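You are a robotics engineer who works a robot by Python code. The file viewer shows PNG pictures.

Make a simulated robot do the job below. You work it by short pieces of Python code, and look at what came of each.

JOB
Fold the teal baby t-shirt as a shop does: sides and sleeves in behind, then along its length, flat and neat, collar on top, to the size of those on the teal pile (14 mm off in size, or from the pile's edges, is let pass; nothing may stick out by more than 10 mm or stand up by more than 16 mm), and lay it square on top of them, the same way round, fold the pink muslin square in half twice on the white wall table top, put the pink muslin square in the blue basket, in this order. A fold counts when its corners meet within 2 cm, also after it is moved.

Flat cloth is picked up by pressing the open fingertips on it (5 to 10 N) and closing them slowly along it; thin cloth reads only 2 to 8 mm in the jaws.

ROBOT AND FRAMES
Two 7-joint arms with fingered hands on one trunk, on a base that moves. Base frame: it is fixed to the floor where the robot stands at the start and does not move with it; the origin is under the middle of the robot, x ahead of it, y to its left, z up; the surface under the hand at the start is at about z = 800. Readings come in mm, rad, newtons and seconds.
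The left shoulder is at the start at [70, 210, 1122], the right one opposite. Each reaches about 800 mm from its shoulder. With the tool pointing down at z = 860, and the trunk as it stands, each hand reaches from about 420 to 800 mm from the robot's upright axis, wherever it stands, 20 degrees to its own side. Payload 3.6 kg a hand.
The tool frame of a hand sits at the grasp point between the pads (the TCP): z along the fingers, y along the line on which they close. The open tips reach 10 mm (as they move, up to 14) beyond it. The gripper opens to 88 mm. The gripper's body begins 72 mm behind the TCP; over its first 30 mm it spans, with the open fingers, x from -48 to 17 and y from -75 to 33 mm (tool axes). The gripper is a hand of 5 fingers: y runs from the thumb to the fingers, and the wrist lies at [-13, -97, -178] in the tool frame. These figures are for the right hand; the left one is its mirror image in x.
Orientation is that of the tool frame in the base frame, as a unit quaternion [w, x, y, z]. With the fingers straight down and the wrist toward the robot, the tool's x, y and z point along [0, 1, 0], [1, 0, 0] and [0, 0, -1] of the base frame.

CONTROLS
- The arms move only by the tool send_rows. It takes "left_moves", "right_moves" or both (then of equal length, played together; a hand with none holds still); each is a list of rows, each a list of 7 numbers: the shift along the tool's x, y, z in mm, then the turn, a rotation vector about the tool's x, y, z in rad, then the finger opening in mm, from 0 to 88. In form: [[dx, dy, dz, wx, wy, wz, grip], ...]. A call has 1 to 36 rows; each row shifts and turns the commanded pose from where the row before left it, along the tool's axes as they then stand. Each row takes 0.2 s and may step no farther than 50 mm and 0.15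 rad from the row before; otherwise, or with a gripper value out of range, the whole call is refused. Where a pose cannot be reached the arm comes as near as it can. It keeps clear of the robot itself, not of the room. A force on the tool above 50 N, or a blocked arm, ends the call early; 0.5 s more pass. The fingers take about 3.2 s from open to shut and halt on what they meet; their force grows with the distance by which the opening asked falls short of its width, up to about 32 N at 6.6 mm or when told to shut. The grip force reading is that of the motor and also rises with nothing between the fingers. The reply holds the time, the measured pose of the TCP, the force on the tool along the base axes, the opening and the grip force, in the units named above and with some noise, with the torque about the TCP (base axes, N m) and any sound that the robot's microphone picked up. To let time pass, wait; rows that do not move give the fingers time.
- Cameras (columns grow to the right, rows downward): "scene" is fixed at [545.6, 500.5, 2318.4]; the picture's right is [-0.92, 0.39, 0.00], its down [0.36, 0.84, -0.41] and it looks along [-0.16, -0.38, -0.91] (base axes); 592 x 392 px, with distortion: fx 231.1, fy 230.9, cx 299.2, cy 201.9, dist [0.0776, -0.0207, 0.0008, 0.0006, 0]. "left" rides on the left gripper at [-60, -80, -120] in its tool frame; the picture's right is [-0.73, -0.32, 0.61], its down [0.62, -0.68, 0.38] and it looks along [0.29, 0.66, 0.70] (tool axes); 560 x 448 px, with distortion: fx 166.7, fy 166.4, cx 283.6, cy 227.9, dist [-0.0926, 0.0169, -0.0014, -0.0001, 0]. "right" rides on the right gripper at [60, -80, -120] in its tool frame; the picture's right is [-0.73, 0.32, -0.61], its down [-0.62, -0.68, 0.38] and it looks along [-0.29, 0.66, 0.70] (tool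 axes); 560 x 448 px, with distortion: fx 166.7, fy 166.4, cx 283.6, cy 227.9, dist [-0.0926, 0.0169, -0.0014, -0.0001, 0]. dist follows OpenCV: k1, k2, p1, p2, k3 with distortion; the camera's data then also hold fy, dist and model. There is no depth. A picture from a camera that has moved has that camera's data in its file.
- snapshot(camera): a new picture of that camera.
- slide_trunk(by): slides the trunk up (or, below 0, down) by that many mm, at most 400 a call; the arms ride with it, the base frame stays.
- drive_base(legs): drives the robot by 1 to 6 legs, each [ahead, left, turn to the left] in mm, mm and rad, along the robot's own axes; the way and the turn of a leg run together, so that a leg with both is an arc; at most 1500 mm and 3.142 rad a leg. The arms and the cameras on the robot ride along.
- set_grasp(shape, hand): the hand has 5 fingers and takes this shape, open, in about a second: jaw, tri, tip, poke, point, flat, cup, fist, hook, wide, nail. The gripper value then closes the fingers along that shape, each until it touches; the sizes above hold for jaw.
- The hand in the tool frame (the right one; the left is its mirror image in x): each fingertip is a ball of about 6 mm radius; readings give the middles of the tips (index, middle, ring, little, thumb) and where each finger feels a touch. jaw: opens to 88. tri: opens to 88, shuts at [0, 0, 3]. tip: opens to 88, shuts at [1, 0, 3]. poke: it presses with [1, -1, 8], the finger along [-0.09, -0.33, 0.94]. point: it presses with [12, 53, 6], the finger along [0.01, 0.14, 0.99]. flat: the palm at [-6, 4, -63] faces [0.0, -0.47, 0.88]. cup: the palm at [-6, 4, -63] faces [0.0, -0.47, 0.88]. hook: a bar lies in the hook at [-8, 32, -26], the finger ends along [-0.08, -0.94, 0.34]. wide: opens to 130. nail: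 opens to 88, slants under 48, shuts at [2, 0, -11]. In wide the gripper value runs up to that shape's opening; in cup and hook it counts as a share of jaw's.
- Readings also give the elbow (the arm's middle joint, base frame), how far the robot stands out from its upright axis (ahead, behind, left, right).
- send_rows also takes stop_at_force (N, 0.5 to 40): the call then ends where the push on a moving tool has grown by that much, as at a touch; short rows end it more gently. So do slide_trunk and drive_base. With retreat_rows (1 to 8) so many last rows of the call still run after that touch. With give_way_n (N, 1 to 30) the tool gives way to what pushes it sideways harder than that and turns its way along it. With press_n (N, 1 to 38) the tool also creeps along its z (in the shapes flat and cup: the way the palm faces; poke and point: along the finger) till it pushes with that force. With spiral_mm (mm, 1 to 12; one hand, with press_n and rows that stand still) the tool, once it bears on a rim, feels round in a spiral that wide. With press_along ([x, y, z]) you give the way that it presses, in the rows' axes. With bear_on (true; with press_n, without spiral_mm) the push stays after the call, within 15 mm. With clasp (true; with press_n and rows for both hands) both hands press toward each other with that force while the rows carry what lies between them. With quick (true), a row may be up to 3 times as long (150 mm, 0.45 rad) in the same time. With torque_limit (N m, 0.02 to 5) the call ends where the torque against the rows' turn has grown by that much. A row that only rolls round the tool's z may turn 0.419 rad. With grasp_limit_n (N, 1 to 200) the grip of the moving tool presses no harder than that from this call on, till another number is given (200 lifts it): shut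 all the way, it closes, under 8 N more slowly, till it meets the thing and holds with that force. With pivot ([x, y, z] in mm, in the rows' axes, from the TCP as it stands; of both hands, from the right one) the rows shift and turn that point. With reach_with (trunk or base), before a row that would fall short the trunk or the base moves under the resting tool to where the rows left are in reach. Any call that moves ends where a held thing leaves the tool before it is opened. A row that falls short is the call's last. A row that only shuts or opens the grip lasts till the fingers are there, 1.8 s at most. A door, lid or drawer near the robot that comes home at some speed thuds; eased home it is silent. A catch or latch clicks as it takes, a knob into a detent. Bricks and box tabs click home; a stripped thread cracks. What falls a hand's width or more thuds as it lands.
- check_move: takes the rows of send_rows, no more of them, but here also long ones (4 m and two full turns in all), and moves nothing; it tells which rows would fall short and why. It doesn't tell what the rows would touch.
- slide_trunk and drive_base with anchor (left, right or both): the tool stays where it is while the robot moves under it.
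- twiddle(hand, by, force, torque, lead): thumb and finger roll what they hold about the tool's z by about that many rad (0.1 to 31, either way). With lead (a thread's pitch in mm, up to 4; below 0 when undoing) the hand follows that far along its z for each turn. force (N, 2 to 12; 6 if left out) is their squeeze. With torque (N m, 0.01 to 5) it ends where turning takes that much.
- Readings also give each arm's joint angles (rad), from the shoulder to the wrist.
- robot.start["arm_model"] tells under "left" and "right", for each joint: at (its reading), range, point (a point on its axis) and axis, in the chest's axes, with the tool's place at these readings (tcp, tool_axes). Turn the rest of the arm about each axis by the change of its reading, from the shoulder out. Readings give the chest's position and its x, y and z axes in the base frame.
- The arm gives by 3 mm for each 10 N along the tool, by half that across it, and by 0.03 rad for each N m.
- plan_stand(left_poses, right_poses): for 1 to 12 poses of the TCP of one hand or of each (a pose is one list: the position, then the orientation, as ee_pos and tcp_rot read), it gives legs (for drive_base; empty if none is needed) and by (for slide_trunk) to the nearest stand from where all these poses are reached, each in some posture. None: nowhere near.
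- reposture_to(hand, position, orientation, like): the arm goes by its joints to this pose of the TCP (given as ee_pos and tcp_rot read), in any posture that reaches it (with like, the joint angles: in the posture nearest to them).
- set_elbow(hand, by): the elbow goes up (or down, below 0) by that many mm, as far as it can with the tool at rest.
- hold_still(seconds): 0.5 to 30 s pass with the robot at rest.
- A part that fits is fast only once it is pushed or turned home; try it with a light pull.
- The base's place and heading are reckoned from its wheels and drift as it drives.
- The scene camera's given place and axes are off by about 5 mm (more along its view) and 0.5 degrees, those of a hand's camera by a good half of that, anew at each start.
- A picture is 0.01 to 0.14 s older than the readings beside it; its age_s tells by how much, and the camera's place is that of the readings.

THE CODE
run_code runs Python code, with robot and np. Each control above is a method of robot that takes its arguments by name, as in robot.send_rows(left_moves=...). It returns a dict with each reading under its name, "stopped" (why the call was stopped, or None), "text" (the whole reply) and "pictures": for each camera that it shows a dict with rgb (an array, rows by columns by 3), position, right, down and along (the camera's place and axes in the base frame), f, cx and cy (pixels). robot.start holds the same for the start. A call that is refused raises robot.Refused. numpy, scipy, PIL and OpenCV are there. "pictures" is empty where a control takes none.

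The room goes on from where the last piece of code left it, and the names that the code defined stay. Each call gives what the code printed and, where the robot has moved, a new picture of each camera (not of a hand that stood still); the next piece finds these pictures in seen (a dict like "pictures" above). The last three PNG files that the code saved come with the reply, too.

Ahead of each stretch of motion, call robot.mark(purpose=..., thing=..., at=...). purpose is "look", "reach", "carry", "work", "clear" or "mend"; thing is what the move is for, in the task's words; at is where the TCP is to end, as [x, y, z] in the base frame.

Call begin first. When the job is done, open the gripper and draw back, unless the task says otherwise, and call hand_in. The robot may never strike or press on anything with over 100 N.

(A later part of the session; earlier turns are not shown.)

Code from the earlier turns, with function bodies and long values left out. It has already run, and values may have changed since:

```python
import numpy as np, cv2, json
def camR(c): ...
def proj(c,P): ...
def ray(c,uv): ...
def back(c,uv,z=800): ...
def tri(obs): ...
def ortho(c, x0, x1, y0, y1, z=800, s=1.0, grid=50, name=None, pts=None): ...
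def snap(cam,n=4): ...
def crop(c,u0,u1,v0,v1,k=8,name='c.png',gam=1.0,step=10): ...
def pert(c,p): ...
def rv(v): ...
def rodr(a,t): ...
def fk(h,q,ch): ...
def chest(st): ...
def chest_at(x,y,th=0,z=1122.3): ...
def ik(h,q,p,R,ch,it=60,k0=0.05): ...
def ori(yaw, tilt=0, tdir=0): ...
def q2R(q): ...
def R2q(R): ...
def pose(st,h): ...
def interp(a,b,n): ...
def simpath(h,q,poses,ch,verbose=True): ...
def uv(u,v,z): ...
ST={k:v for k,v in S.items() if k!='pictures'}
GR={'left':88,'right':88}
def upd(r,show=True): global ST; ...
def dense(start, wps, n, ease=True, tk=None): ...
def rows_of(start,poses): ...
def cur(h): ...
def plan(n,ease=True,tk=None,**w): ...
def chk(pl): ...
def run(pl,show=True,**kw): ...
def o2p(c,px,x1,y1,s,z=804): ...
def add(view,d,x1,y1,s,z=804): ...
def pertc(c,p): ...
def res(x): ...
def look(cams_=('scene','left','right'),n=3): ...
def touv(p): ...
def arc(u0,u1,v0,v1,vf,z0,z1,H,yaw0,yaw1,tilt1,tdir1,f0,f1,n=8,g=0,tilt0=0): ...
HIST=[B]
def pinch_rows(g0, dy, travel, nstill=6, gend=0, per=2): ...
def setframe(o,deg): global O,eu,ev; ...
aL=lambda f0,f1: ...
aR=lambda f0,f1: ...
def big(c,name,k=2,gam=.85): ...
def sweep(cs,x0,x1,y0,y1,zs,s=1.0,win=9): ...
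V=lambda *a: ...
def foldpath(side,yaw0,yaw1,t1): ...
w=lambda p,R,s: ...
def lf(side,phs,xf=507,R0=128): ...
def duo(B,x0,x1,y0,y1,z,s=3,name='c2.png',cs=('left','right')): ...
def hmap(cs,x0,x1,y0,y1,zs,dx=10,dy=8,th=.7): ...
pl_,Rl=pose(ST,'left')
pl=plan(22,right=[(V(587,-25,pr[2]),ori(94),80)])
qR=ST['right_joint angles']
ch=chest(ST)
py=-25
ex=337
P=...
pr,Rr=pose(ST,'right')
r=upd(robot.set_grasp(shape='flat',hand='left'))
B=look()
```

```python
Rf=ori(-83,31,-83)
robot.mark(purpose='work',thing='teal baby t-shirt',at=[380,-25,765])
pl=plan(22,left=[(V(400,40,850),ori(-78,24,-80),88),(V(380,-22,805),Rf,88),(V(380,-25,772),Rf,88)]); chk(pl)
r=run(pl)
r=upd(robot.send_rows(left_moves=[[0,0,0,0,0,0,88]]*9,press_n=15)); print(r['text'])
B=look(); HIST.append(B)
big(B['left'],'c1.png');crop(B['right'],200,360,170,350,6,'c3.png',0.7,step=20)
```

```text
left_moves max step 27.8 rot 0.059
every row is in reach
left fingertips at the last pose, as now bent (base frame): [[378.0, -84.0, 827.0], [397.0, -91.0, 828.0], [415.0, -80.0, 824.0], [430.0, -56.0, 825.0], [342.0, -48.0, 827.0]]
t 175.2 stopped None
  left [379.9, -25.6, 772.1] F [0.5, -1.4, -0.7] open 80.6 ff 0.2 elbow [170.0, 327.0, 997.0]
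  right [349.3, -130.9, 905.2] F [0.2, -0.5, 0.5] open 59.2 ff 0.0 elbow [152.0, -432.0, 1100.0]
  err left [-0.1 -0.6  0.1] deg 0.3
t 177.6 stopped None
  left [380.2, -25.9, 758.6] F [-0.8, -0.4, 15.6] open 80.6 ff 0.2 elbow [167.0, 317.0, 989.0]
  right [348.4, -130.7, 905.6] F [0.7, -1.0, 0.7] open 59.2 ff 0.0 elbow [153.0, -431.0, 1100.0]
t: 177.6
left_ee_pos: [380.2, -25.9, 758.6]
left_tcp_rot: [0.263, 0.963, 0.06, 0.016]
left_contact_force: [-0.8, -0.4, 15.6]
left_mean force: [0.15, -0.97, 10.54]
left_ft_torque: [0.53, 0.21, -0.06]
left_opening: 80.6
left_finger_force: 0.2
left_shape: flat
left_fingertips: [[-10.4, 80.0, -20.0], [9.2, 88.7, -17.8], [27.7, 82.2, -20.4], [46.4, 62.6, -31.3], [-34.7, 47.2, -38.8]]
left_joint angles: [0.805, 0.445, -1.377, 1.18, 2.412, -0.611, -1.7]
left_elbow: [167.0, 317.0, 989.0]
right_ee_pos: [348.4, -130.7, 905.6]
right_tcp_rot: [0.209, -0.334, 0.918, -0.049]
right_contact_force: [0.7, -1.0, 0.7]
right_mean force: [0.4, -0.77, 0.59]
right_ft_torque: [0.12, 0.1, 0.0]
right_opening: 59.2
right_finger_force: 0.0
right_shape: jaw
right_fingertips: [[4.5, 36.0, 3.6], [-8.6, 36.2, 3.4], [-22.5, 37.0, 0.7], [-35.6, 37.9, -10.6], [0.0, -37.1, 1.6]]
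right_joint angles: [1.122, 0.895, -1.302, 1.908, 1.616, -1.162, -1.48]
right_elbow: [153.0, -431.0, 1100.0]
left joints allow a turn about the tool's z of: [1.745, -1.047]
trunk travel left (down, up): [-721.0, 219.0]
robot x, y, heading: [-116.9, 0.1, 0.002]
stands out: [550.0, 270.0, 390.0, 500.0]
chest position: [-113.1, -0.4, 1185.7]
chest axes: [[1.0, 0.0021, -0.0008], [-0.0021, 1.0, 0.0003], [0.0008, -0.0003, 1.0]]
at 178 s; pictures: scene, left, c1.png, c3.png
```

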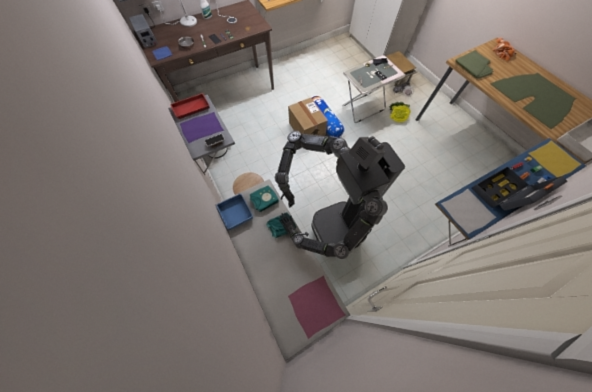

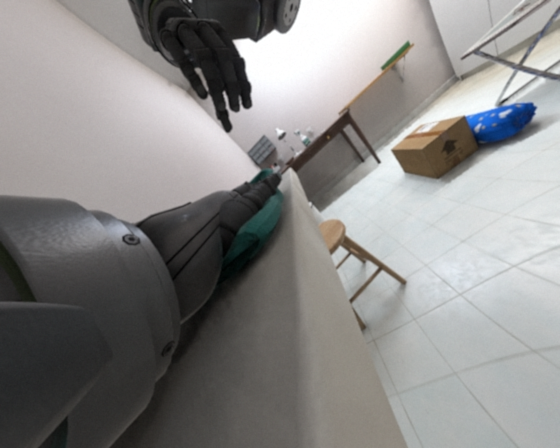

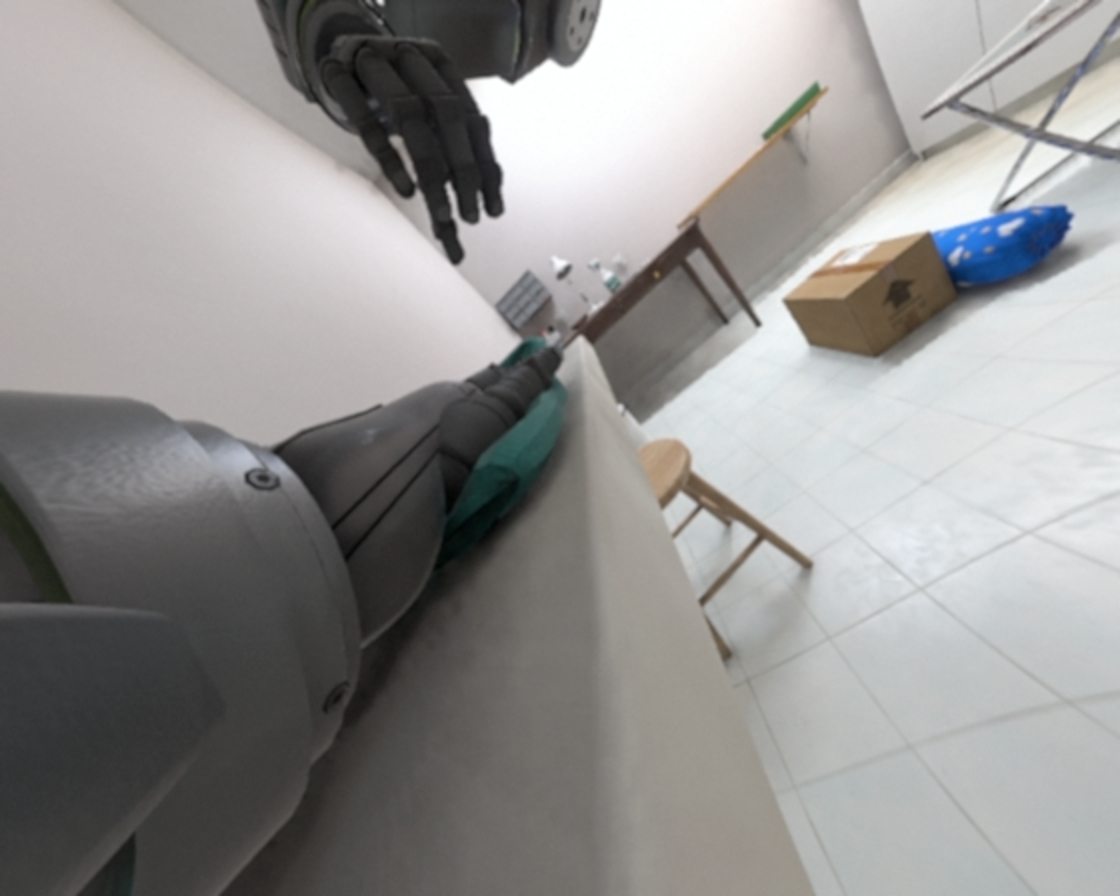

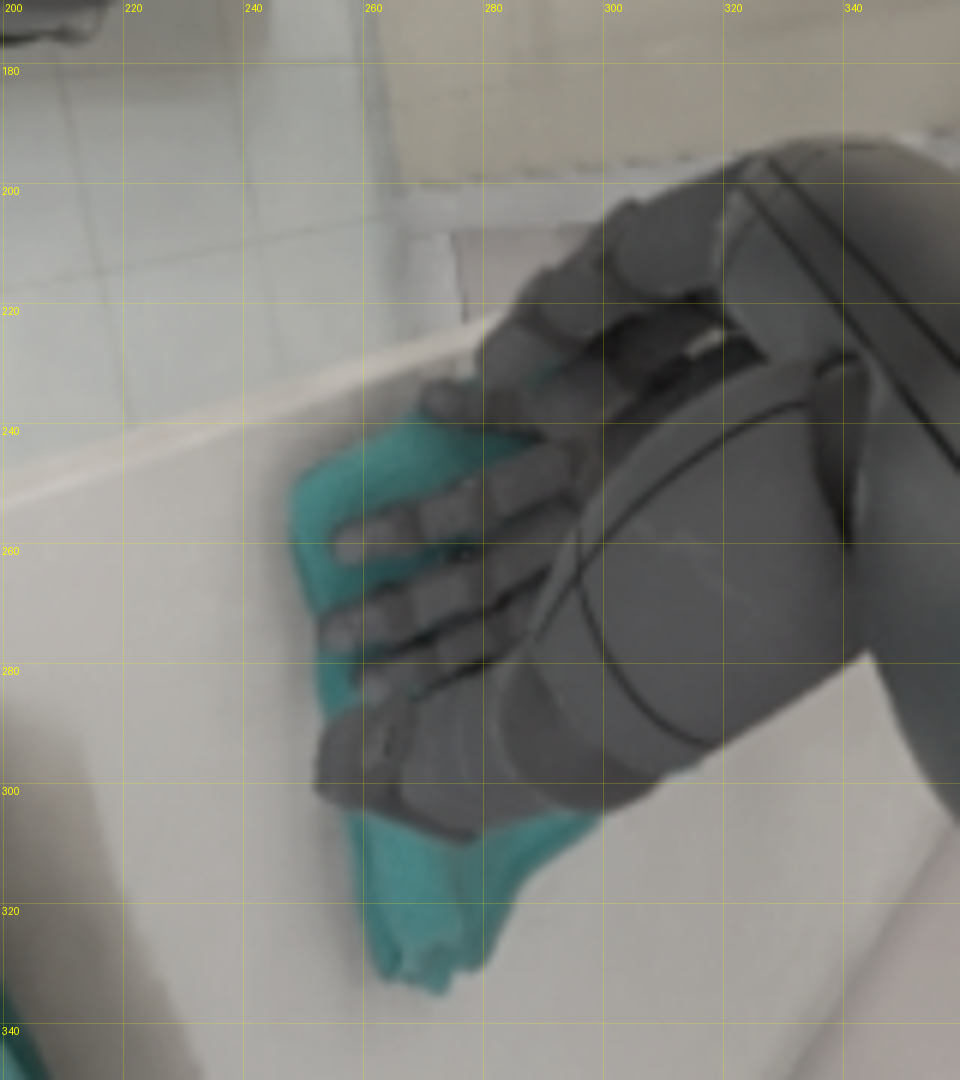

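```python
Rf=ori(-83,29.5,-83); e7=V(np.cos(np.radians(7)),np.sin(np.radians(7)),0)
p1=V(380,-25,760); p2=p1+86*e7+[0,2,0]
robot.mark(purpose='work',thing='teal baby t-shirt',at=p2.round().tolist())
r=run(plan(14,left=[(p1+[2,0,30],Rf,88),(p1+43*e7+[0,0,42],Rf,88),(p2+[-2,0,34],Rf,88),(p2+[0,0,14],Rf,88)]))
r=upd(robot.send_rows(left_moves=[[0,0,0,0,0,0,88]]*8,press_n=13)); print(r['left_ft_torque'])
robot.mark(purpose='carry',thing='teal baby t-shirt',at=(p2-55*e7).round().tolist())
pl_,Rl=pose(ST,'left')
pl=plan(12,left=[(pl_-55*e7,Rl,88)]); pl['left']=[(pl_,Rl,88)]*3+pl['left']
r=run(pl,press_n=5,bear_on=True); print(r['left_ft_torque'])
B=look(); HIST.append(B)
big(B['left'],'c1.png')
duo(B,260,520,-130,80,812,s=2.8,cs=('right','scene'))
```

```text
t 181.3 stopped None
  left [466.0, -13.2, 768.1] F [0.6, -1.3, -1.0] open 0.0 ff 0.0 elbow [206.0, 240.0, 1009.0]
  right [349.3, -131.1, 905.3] F [0.4, -0.3, 0.9] open 59.2 ff 0.1 elbow [152.0, -432.0, 1100.0]
  err left [ 0.6 -0.7 -5.9] deg 0.7
t 183.7 stopped None
  left [466.2, -13.5, 758.6] F [-0.4, 0.7, 12.1] open 0.0 ff 0.0 elbow [209.0, 218.0, 1010.0]
  right [348.4, -130.8, 905.7] F [0.1, -1.1, 0.2] open 59.2 ff 0.1 elbow [153.0, -432.0, 1100.0]
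[0.21, 0.28, -0.01]
t 187.3 stopped None
  left [410.7, -19.5, 759.6] F [0.8, -0.5, 5.0] open 80.6 ff 0.0 elbow [177.0, 296.0, 990.0]
  right [348.9, -130.8, 905.5] F [0.0, -0.2, 0.2] open 59.2 ff 0.0 elbow [152.0, -432.0, 1100.0]
  err left [-0.9  0.7  1. ] deg 0.6
[0.09, 0.21, -0.08]
at 187 s; pictures: scene, left, c1.png, c2.png
```

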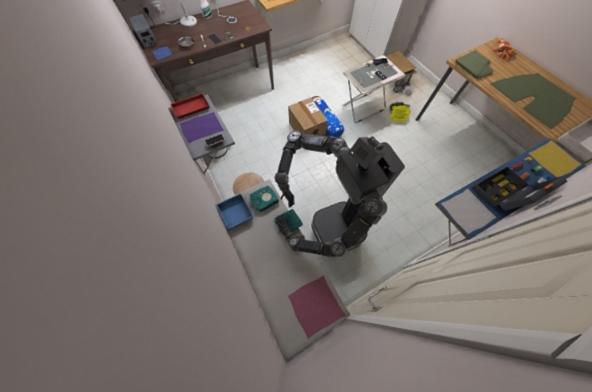

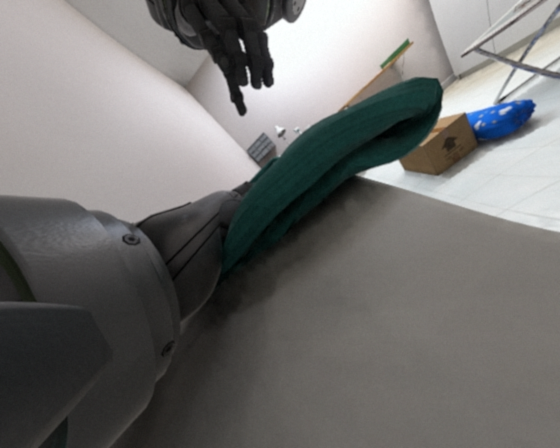

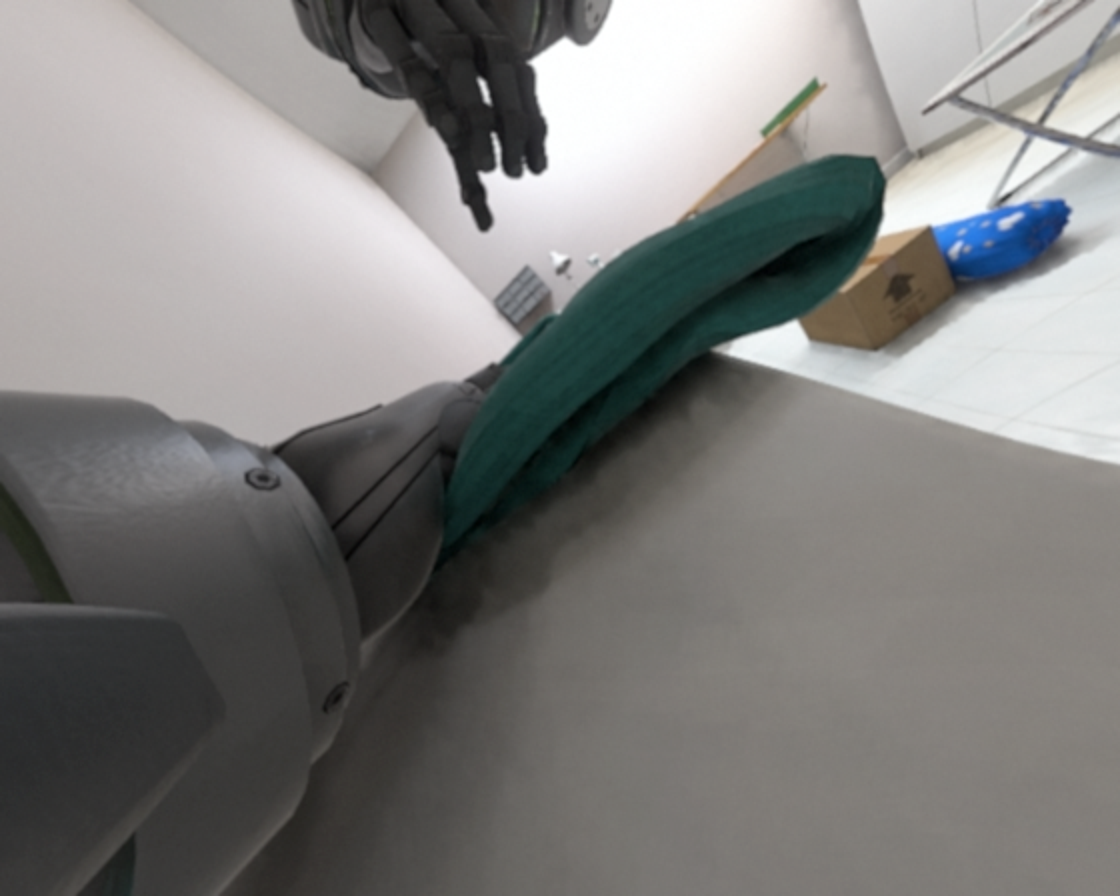

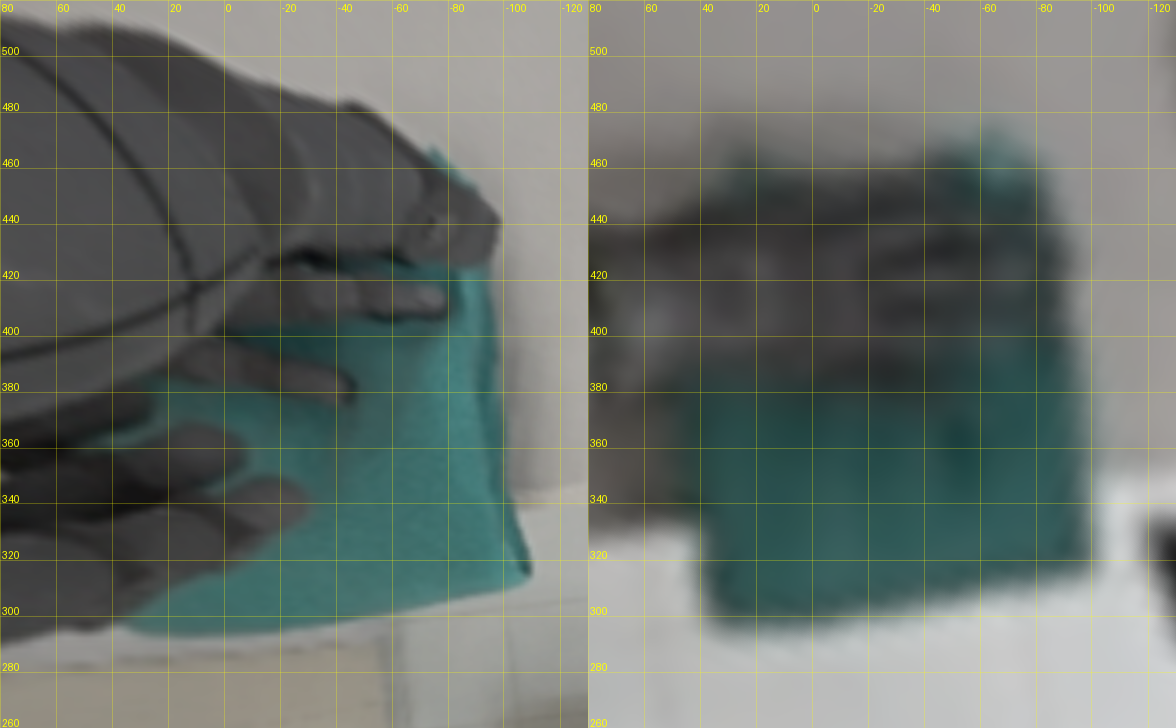

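```python
import inspect
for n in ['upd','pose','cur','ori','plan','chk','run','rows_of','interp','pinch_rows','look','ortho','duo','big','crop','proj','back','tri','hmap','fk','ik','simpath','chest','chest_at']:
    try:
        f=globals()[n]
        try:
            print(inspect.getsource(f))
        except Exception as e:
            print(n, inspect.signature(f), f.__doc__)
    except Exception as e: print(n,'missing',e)
print({k:v for k,v in ST.items() if k not in('pictures','text')})
print(ST.get('text'))
B=look()
for c in ['scene','left','right']: big(B[c],c+'.png')
```

```text
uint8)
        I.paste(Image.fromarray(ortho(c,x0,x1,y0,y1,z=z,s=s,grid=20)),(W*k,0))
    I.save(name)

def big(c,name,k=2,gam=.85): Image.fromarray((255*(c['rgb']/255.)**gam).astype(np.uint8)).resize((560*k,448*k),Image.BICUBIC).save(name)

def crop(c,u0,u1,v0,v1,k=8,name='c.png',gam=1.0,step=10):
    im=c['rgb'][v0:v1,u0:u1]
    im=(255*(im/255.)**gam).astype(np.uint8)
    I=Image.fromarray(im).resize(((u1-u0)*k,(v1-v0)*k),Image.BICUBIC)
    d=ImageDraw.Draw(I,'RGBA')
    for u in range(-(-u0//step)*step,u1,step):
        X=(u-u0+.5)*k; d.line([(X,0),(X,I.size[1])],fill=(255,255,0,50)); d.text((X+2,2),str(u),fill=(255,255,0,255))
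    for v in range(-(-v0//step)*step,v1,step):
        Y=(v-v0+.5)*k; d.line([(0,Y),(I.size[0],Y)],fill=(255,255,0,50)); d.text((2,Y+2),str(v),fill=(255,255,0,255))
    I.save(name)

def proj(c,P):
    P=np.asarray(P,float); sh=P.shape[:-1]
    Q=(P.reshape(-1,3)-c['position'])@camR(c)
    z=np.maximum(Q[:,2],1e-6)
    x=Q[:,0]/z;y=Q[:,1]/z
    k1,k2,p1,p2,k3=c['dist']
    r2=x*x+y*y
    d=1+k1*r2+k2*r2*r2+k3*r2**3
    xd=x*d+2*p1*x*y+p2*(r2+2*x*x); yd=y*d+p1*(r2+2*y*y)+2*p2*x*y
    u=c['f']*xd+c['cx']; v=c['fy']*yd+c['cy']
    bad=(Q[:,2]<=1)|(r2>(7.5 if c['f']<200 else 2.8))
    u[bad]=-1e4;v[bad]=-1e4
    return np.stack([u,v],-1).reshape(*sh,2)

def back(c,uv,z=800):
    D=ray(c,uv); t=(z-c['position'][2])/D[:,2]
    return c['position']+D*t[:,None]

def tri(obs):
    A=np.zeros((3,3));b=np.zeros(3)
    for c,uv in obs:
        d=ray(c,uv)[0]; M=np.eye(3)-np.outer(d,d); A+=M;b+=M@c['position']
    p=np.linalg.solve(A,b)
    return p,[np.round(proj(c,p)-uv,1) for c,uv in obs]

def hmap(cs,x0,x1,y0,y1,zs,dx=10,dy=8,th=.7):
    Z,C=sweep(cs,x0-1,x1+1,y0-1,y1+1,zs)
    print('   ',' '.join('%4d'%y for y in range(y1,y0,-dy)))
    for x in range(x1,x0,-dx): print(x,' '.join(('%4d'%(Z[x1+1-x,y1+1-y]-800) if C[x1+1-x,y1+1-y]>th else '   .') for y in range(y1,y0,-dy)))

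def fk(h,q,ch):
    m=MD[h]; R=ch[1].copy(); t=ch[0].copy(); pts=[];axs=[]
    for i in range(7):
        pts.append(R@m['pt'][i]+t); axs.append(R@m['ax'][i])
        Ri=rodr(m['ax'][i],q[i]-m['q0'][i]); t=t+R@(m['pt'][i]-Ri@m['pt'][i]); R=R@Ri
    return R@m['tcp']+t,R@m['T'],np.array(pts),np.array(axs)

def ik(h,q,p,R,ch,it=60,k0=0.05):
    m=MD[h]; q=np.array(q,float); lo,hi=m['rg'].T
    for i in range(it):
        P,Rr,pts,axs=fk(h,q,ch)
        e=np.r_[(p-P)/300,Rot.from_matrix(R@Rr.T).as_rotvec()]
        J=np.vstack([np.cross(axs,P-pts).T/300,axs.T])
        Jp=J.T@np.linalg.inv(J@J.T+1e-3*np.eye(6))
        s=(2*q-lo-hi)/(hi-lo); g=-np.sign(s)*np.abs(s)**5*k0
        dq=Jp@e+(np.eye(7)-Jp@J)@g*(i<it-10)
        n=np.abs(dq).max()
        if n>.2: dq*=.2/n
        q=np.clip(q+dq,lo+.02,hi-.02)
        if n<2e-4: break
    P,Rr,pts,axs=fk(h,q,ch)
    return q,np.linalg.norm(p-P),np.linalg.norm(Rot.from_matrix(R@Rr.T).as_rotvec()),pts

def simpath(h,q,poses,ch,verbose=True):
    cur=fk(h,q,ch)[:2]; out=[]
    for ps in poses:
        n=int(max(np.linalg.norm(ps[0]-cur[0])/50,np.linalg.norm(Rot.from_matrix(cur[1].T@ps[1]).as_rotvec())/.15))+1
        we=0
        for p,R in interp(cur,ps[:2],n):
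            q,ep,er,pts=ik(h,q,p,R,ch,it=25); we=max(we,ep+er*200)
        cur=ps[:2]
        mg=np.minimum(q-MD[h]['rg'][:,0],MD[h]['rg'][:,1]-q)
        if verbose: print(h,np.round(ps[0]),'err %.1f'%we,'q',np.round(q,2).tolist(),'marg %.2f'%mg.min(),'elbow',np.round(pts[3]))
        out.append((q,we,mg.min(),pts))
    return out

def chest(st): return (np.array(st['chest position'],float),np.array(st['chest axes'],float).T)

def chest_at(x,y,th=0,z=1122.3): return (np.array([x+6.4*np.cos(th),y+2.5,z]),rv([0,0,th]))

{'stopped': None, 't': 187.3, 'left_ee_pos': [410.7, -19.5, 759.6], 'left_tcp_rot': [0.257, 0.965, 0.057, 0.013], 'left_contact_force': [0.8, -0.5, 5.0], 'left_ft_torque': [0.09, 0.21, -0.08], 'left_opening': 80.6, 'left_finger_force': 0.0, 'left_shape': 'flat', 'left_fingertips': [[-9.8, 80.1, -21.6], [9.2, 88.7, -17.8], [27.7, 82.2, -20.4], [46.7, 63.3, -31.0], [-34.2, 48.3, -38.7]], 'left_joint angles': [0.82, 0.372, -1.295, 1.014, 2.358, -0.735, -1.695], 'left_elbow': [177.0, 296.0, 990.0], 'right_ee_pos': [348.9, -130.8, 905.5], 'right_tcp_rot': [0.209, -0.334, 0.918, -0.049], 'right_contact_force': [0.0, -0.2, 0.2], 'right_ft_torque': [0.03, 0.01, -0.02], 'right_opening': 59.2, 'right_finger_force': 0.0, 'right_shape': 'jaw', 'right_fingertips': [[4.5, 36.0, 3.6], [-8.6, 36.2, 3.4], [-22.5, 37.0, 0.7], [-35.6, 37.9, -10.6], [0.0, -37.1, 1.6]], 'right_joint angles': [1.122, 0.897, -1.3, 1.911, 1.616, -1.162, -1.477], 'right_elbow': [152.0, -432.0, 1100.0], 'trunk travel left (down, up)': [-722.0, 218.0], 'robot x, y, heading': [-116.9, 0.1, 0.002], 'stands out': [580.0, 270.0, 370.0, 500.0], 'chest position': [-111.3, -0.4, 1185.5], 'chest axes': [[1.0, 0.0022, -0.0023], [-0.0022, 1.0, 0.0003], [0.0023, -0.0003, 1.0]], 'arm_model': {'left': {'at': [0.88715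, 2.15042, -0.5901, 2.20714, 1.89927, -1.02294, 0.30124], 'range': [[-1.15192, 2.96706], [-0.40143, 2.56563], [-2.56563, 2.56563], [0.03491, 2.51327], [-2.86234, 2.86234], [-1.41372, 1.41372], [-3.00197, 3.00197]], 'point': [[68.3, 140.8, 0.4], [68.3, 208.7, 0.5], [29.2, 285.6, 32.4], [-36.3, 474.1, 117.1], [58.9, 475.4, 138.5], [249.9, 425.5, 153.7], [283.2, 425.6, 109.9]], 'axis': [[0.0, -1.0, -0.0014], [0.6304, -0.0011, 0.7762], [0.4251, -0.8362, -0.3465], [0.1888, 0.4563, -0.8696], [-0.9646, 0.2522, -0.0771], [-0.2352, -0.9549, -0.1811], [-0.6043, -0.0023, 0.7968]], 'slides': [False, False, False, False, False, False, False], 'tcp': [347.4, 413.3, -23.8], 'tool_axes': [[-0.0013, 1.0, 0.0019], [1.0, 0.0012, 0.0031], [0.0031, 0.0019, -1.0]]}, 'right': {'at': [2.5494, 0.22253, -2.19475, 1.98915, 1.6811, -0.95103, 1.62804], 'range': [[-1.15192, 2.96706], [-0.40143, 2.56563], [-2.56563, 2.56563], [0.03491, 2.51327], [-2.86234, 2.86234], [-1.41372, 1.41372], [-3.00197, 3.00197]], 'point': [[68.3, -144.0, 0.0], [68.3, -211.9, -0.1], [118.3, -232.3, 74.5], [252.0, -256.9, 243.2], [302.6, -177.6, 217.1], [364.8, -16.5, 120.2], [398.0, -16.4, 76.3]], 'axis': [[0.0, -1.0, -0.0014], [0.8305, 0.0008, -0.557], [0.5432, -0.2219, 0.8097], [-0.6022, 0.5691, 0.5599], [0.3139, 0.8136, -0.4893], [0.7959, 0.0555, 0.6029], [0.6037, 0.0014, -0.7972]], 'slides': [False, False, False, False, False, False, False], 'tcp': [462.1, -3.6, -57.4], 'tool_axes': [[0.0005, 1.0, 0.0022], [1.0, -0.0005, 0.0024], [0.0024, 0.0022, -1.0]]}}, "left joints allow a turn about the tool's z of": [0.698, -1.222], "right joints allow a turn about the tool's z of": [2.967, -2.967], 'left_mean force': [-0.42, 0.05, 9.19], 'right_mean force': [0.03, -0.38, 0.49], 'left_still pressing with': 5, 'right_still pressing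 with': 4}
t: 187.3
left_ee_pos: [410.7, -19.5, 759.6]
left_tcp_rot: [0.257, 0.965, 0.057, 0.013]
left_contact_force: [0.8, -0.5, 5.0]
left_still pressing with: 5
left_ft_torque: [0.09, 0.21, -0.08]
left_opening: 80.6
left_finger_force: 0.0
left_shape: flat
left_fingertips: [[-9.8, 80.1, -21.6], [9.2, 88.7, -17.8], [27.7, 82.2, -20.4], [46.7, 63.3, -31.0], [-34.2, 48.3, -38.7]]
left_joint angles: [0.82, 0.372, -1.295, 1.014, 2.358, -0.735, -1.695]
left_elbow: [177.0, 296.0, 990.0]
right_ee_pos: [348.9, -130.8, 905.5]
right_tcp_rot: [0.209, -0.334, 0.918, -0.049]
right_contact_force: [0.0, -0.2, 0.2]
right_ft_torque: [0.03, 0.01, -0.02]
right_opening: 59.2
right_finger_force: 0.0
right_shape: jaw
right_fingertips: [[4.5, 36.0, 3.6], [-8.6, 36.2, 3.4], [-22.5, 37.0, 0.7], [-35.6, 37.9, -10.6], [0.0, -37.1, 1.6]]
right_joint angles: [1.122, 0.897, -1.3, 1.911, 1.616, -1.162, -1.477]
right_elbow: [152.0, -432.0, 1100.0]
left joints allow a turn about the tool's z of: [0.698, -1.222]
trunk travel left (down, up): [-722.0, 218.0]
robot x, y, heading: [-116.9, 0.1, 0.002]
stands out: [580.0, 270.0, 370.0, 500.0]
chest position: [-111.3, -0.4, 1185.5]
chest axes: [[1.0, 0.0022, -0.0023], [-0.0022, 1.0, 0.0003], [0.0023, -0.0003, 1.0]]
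at 187 s; pictures: scene.png, left.png, right.png
```

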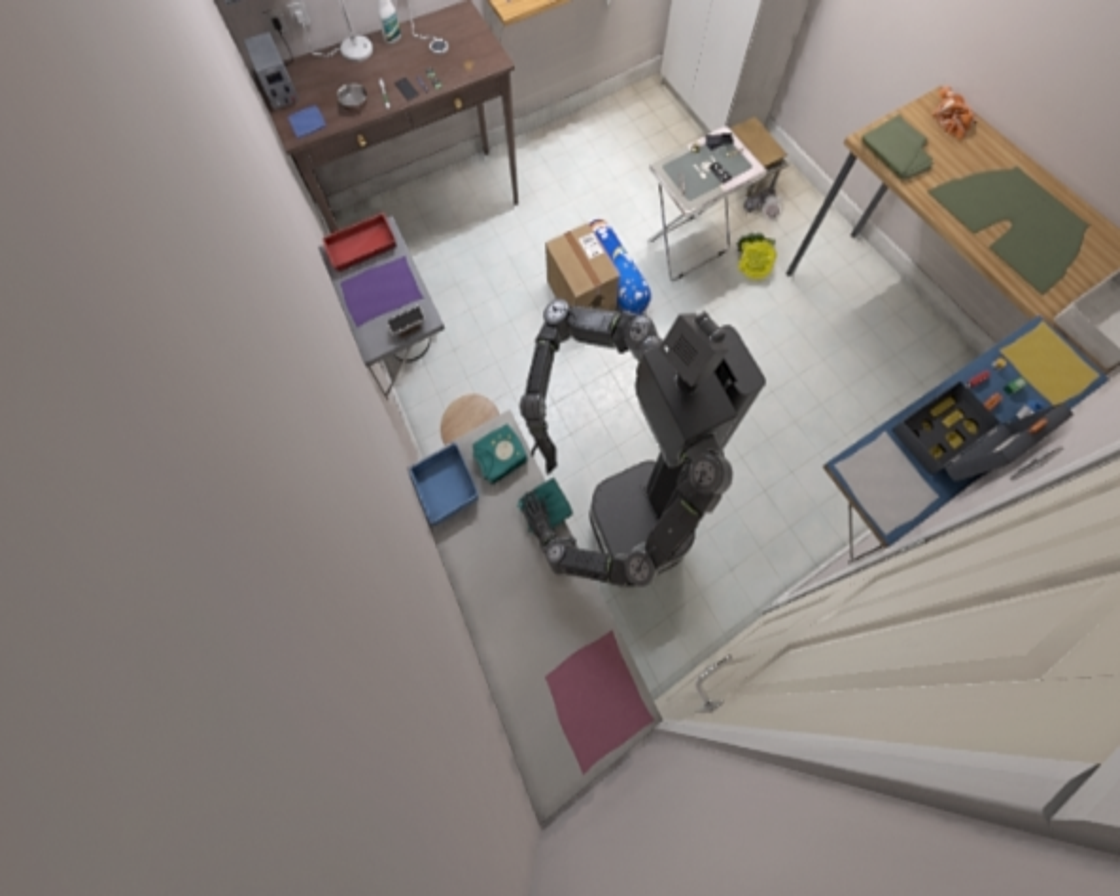

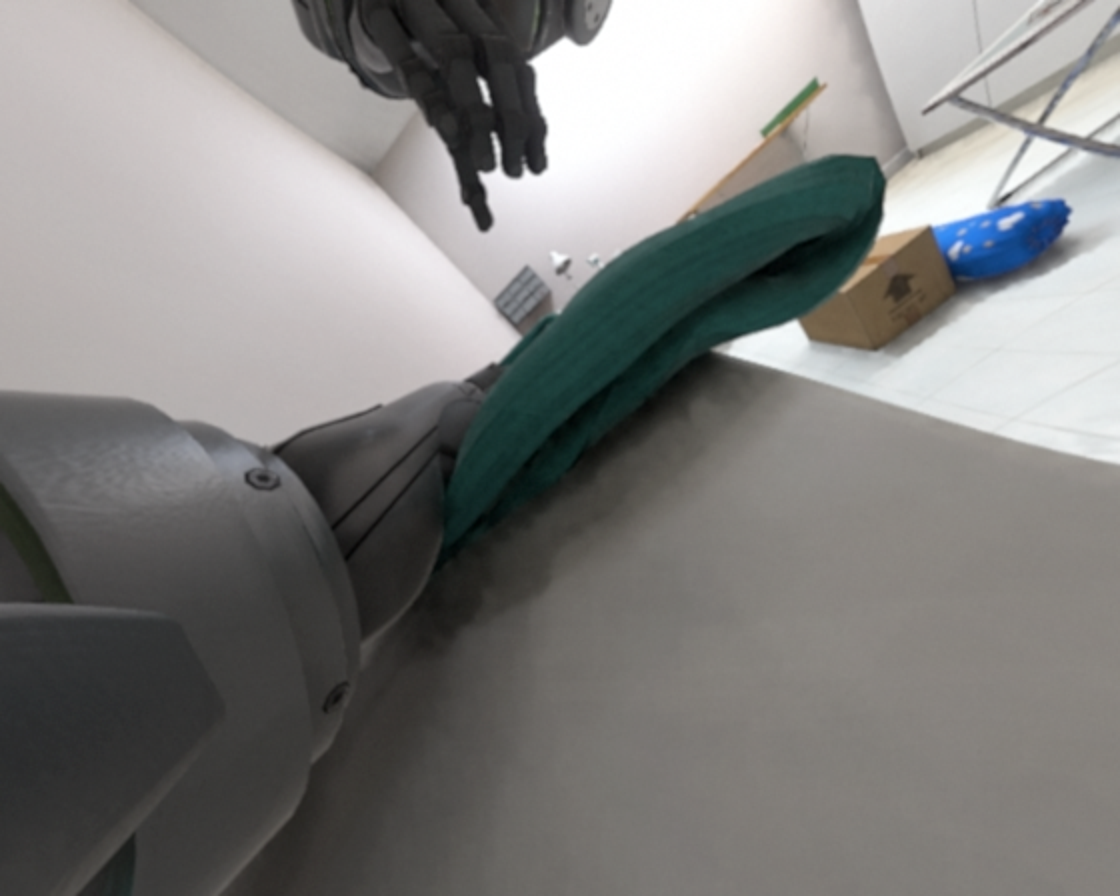

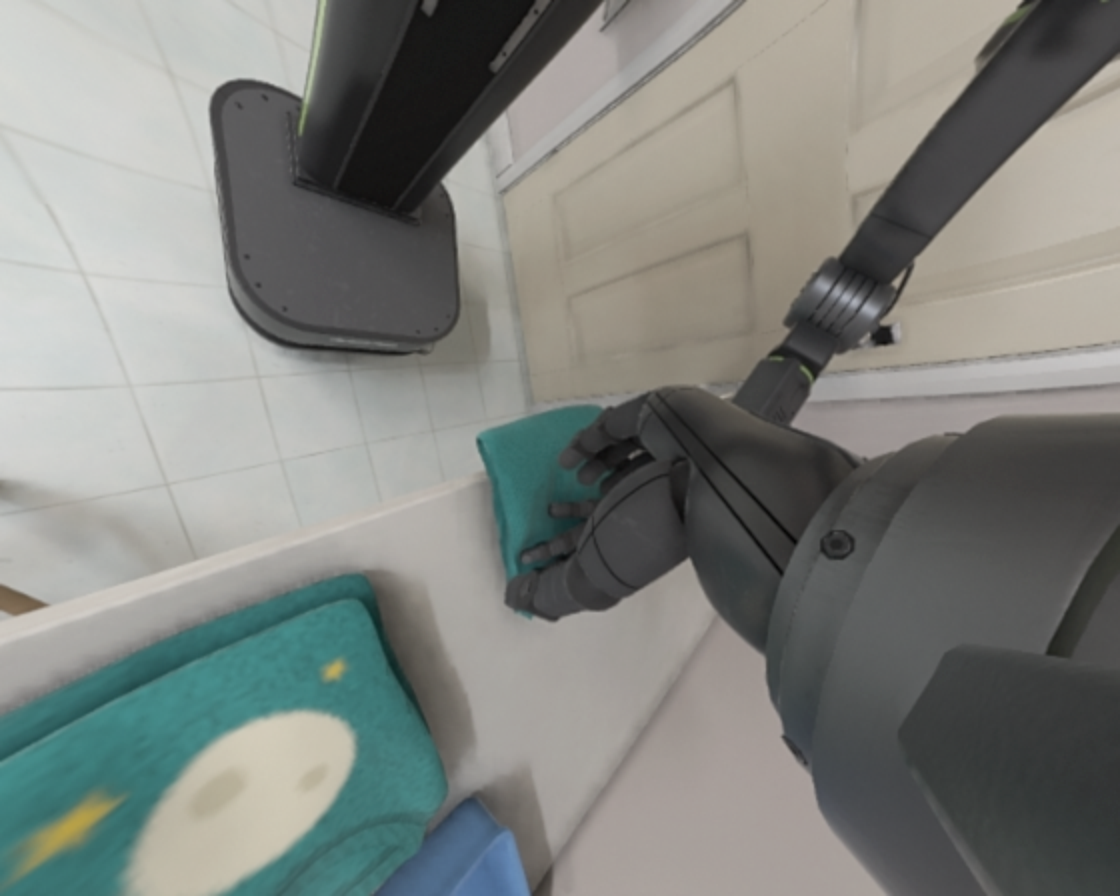

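```python
def tips(p,R,g,h='right'):
    # approximate fingertip centres for jaw
    a=(g/2+7)
    T=np.array([[4.5,a-1,3.5],[-8.6,a-1,3.4],[-22.5,a,.7],[-35.6,a+1,-10.6],[0,-a,1.6]])
    if h=='left': T[:,0]*=-1
    return p+T@R.T
pl=plan(12,right=[(V(305,-75,890),ori(160,48,7),60),(V(281,-36,850),ori(183,64,7),60),(V(288,-32,820),ori(187,68,7),60)])
chk(pl)
for p,R,g in pl['right']:
    print(np.round(p),np.round(tips(p,R,g)).tolist())
simpath('right',ST['right_joint angles'],[x[:2] for x in pl['right']]+[(V(325,-28,811),ori(187,68,7))],chest(ST));
```

```text
right_moves max step 23.4 rot 0.192
every row is in reach
right fingertips at the last pose, as now bent (base frame): [[280.0, -37.0, 785.0], [277.0, -23.0, 785.0], [272.0, -10.0, 785.0], [260.0, 2.0, 788.0], [304.0, -29.0, 853.0]]
[ 346. -128.  905.] [[323.0, -103.0, 892.0], [332.0, -95.0, 896.0], [339.0, -85.0, 904.0], [343.0, -76.0, 918.0], [369.0, -156.0, 913.0]]
[ 342. -123.  905.] [[319.0, -100.0, 890.0], [327.0, -91.0, 895.0], [334.0, -81.0, 902.0], [336.0, -72.0, 917.0], [366.0, -150.0, 914.0]]
[ 336. -115.  904.] [[312.0, -94.0, 887.0], [319.0, -84.0, 892.0], [325.0, -74.0, 899.0], [326.0, -64.0, 913.0], [360.0, -140.0, 916.0]]
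[ 326. -104.  901.] [[302.0, -85.0, 881.0], [308.0, -75.0, 886.0], [313.0, -63.0, 893.0], [312.0, -53.0, 907.0], [352.0, -126.0, 916.0]]
[315. -89. 896.] [[292.0, -75.0, 872.0], [296.0, -64.0, 877.0], [299.0, -51.0, 884.0], [295.0, -40.0, 896.0], [341.0, -108.0, 916.0]]
[304. -74. 889.] [[283.0, -64.0, 861.0], [285.0, -52.0, 866.0], [285.0, -39.0, 871.0], [278.0, -28.0, 883.0], [329.0, -87.0, 913.0]]
[292. -57. 879.] [[274.0, -52.0, 847.0], [275.0, -40.0, 851.0], [273.0, -26.0, 855.0], [264.0, -14.0, 864.0], [315.0, -65.0, 906.0]]
[284. -43. 864.] [[268.0, -43.0, 831.0], [268.0, -30.0, 833.0], [265.0, -16.0, 835.0], [254.0, -4.0, 842.0], [304.0, -47.0, 895.0]]
[281. -36. 850.] [[269.0, -40.0, 816.0], [267.0, -27.0, 817.0], [263.0, -13.0, 818.0], [251.0, -1.0, 823.0], [299.0, -36.0, 882.0]]
[283. -33. 836.] [[272.0, -38.0, 802.0], [271.0, -25.0, 802.0], [266.0, -12.0, 803.0], [254.0, 0.0, 807.0], [300.0, -33.0, 869.0]]
[286. -32. 826.] [[276.0, -38.0, 792.0], [274.0, -25.0, 792.0], [270.0, -11.0, 792.0], [258.0, 0.0, 796.0], [302.0, -31.0, 860.0]]
[288. -32. 820.] [[278.0, -38.0, 785.0], [277.0, -25.0, 785.0], [272.0, -11.0, 785.0], [260.0, 0.0, 789.0], [303.0, -30.0, 854.0]]
right [ 346. -128.  905.] err 0.0 q [1.17, 0.89, -1.36, 1.93, 1.61, -1.14, -1.47] marg 0.28 elbow [ 157. -433. 1106.]
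right [ 342. -123.  905.] err 0.0 q [1.2, 0.89, -1.41, 1.96, 1.57, -1.12, -1.47] marg 0.30 elbow [ 160. -432. 1112.]
right [ 336. -115.  904.] err 0.0 q [1.24, 0.88, -1.47, 2.01, 1.5, -1.1, -1.45] marg 0.31 elbow [ 164. -430. 1117.]
right [ 326. -104.  901.] err 0.0 q [1.27, 0.86, -1.54, 2.09, 1.38, -1.09, -1.42] marg 0.32 elbow [ 171. -425. 1121.]
right [315. -89. 896.] err 0.0 q [1.32, 0.82, -1.64, 2.16, 1.22, -1.09, -1.38] marg 0.32 elbow [ 182. -415. 1126.]
right [304. -74. 889.] err 0.0 q [1.35, 0.75, -1.74, 2.23, 1.03, -1.12, -1.33] marg 0.28 elbow [ 196. -399. 1127.]
right [292. -57. 879.] err 0.0 q [1.39, 0.62, -1.87, 2.27, 0.85, -1.21, -1.23] marg 0.20 elbow [ 218. -367. 1129.]
right [284. -43. 864.] err 0.0 q [1.43, 0.48, -2.0, 2.26, 0.71, -1.29, -1.14] marg 0.13 elbow [ 238. -329. 1132.]
right [281. -36. 850.] err 0.0 q [1.43, 0.38, -2.1, 2.23, 0.61, -1.34, -1.1] marg 0.07 elbow [ 247. -301. 1130.]
right [283. -33. 836.] err 0.0 q [1.42, 0.33, -2.15, 2.19, 0.56, -1.35, -1.07] marg 0.06 elbow [ 250. -287. 1125.]
right [286. -32. 826.] err 0.0 q [1.41, 0.3, -2.18, 2.16, 0.52, -1.35, -1.06] marg 0.06 elbow [ 251. -280. 1119.]
right [288. -32. 820.] err 0.0 q [1.39, 0.29, -2.2, 2.14, 0.5, -1.36, -1.06] marg 0.06 elbow [ 251. -276. 1115.]
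right [325. -28. 811.] err 0.0 q [1.38, 0.3, -2.16, 2.01, 0.53, -1.26, -1.16] marg 0.15 elbow [ 249. -280. 1113.]
at 187 s; pictures: scene
```

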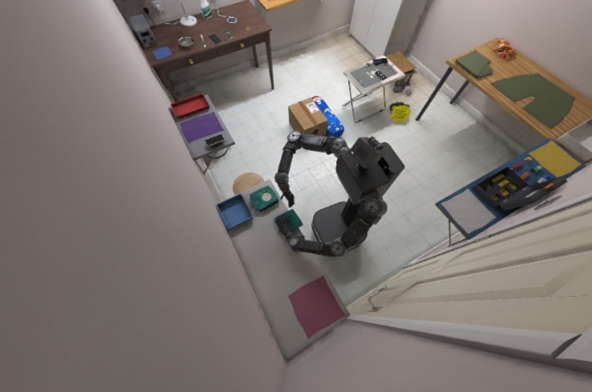

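```python
robot.mark(purpose='reach',thing='fold end of the teal baby t-shirt',at=[290,-32,818])
pl=plan(17,right=[(V(305,-75,890),ori(160,48,7),60),(V(283,-36,850),ori(183,64,7),60),(V(290,-32,818),ori(187,68,7),60)])
r=run(pl)
print(ST['right_joint angles'],ST['chest position'])
B=look()
for c in ['left','right']: big(B[c],c+'.png')
```

```text
t 191.3 stopped None
  left [411.1, -19.9, 759.7] F [2.4, -1.3, 5.7] open 80.6 ff 0.1 elbow [178.0, 296.0, 990.0]
  right [290.3, -31.2, 818.4] F [0.5, -0.8, 0.5] open 59.2 ff 0.0 elbow [245.0, -283.0, 1106.0]
  err right [0.3 0.8 0.4] deg 0.4
[1.358, 0.318, -2.164, 2.135, 0.471, -1.368, -1.098] [-111.3, 0.2, 1185.2]
at 191 s; pictures: scene, right, left.png, right.png
```

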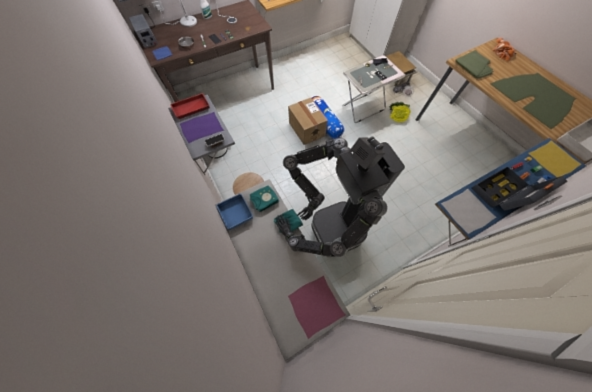

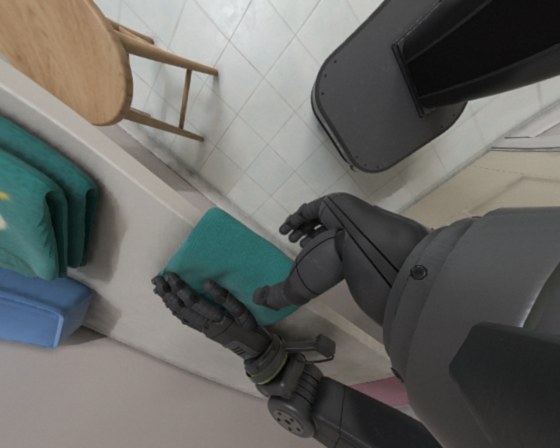

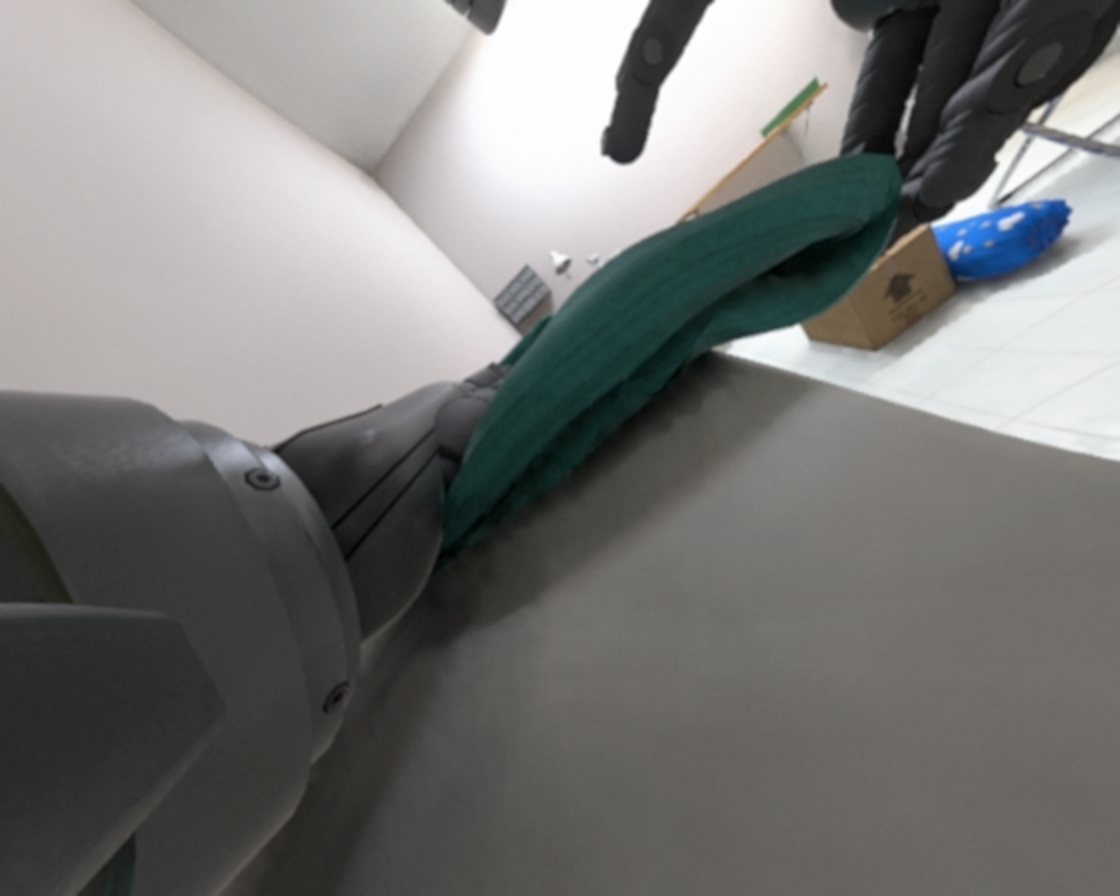

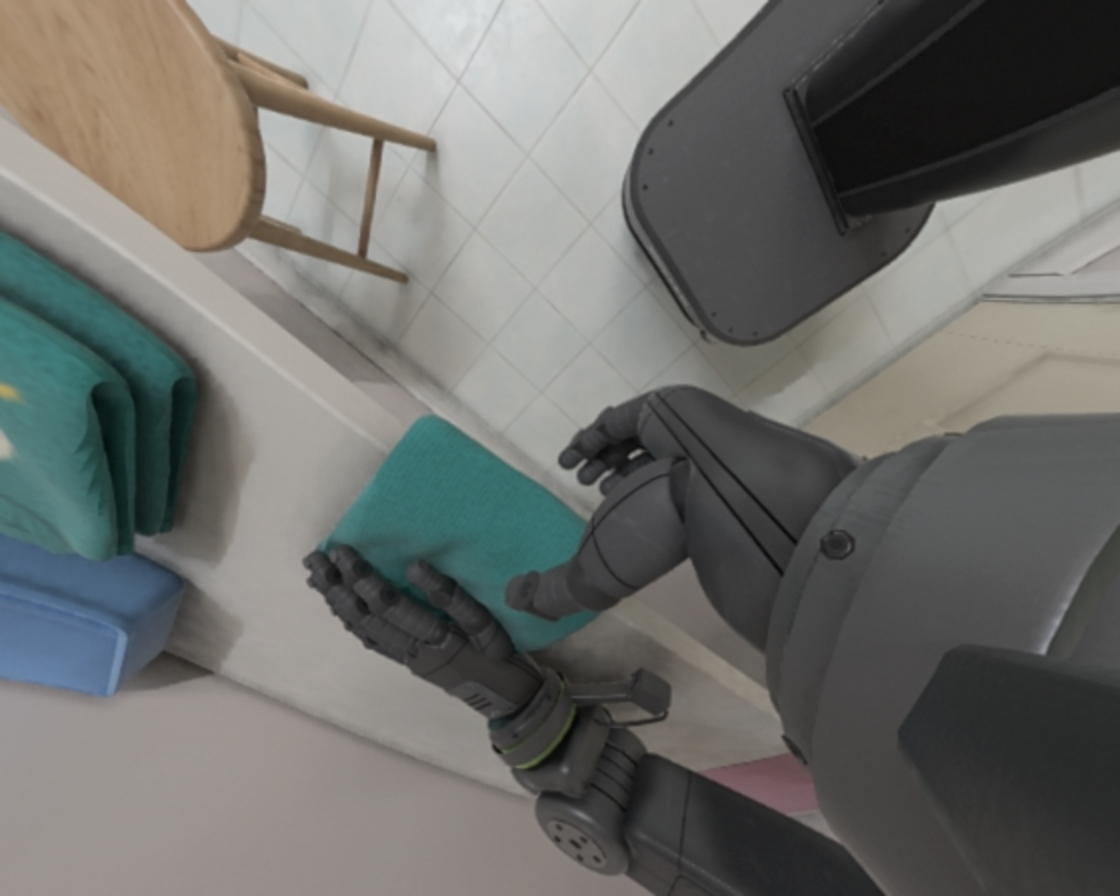

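```python
Bpre=B
duo(B,260,480,-140,80,800,s=3,name='c1.png',cs=('right','scene'))
duo(B,260,480,-140,80,818,s=3,name='c2.png',cs=('right','scene'))
c=B['right']
for uv_ in [(150,167),(190,220),(100,155),(60,120),(330,305),(370,335)]:
    print(uv_,back(c,[uv_],800).round(1))
crop(c,130,350,180,350,k=6,name='c3.png',gam=.8)
```

```text
(150, 167) [[ 329.4 -162.9  800. ]]
(190, 220) [[ 343.5 -107.4  800. ]]
(100, 155) [[ 358.8 -202.4  800. ]]
(60, 120) [[ 357.7 -236.4  800. ]]
(330, 305) [[300.5  83.5 800. ]]
(370, 335) [[290.2 189.7 800. ]]
at 191 s; pictures: c1.png, c2.png, c3.png
```

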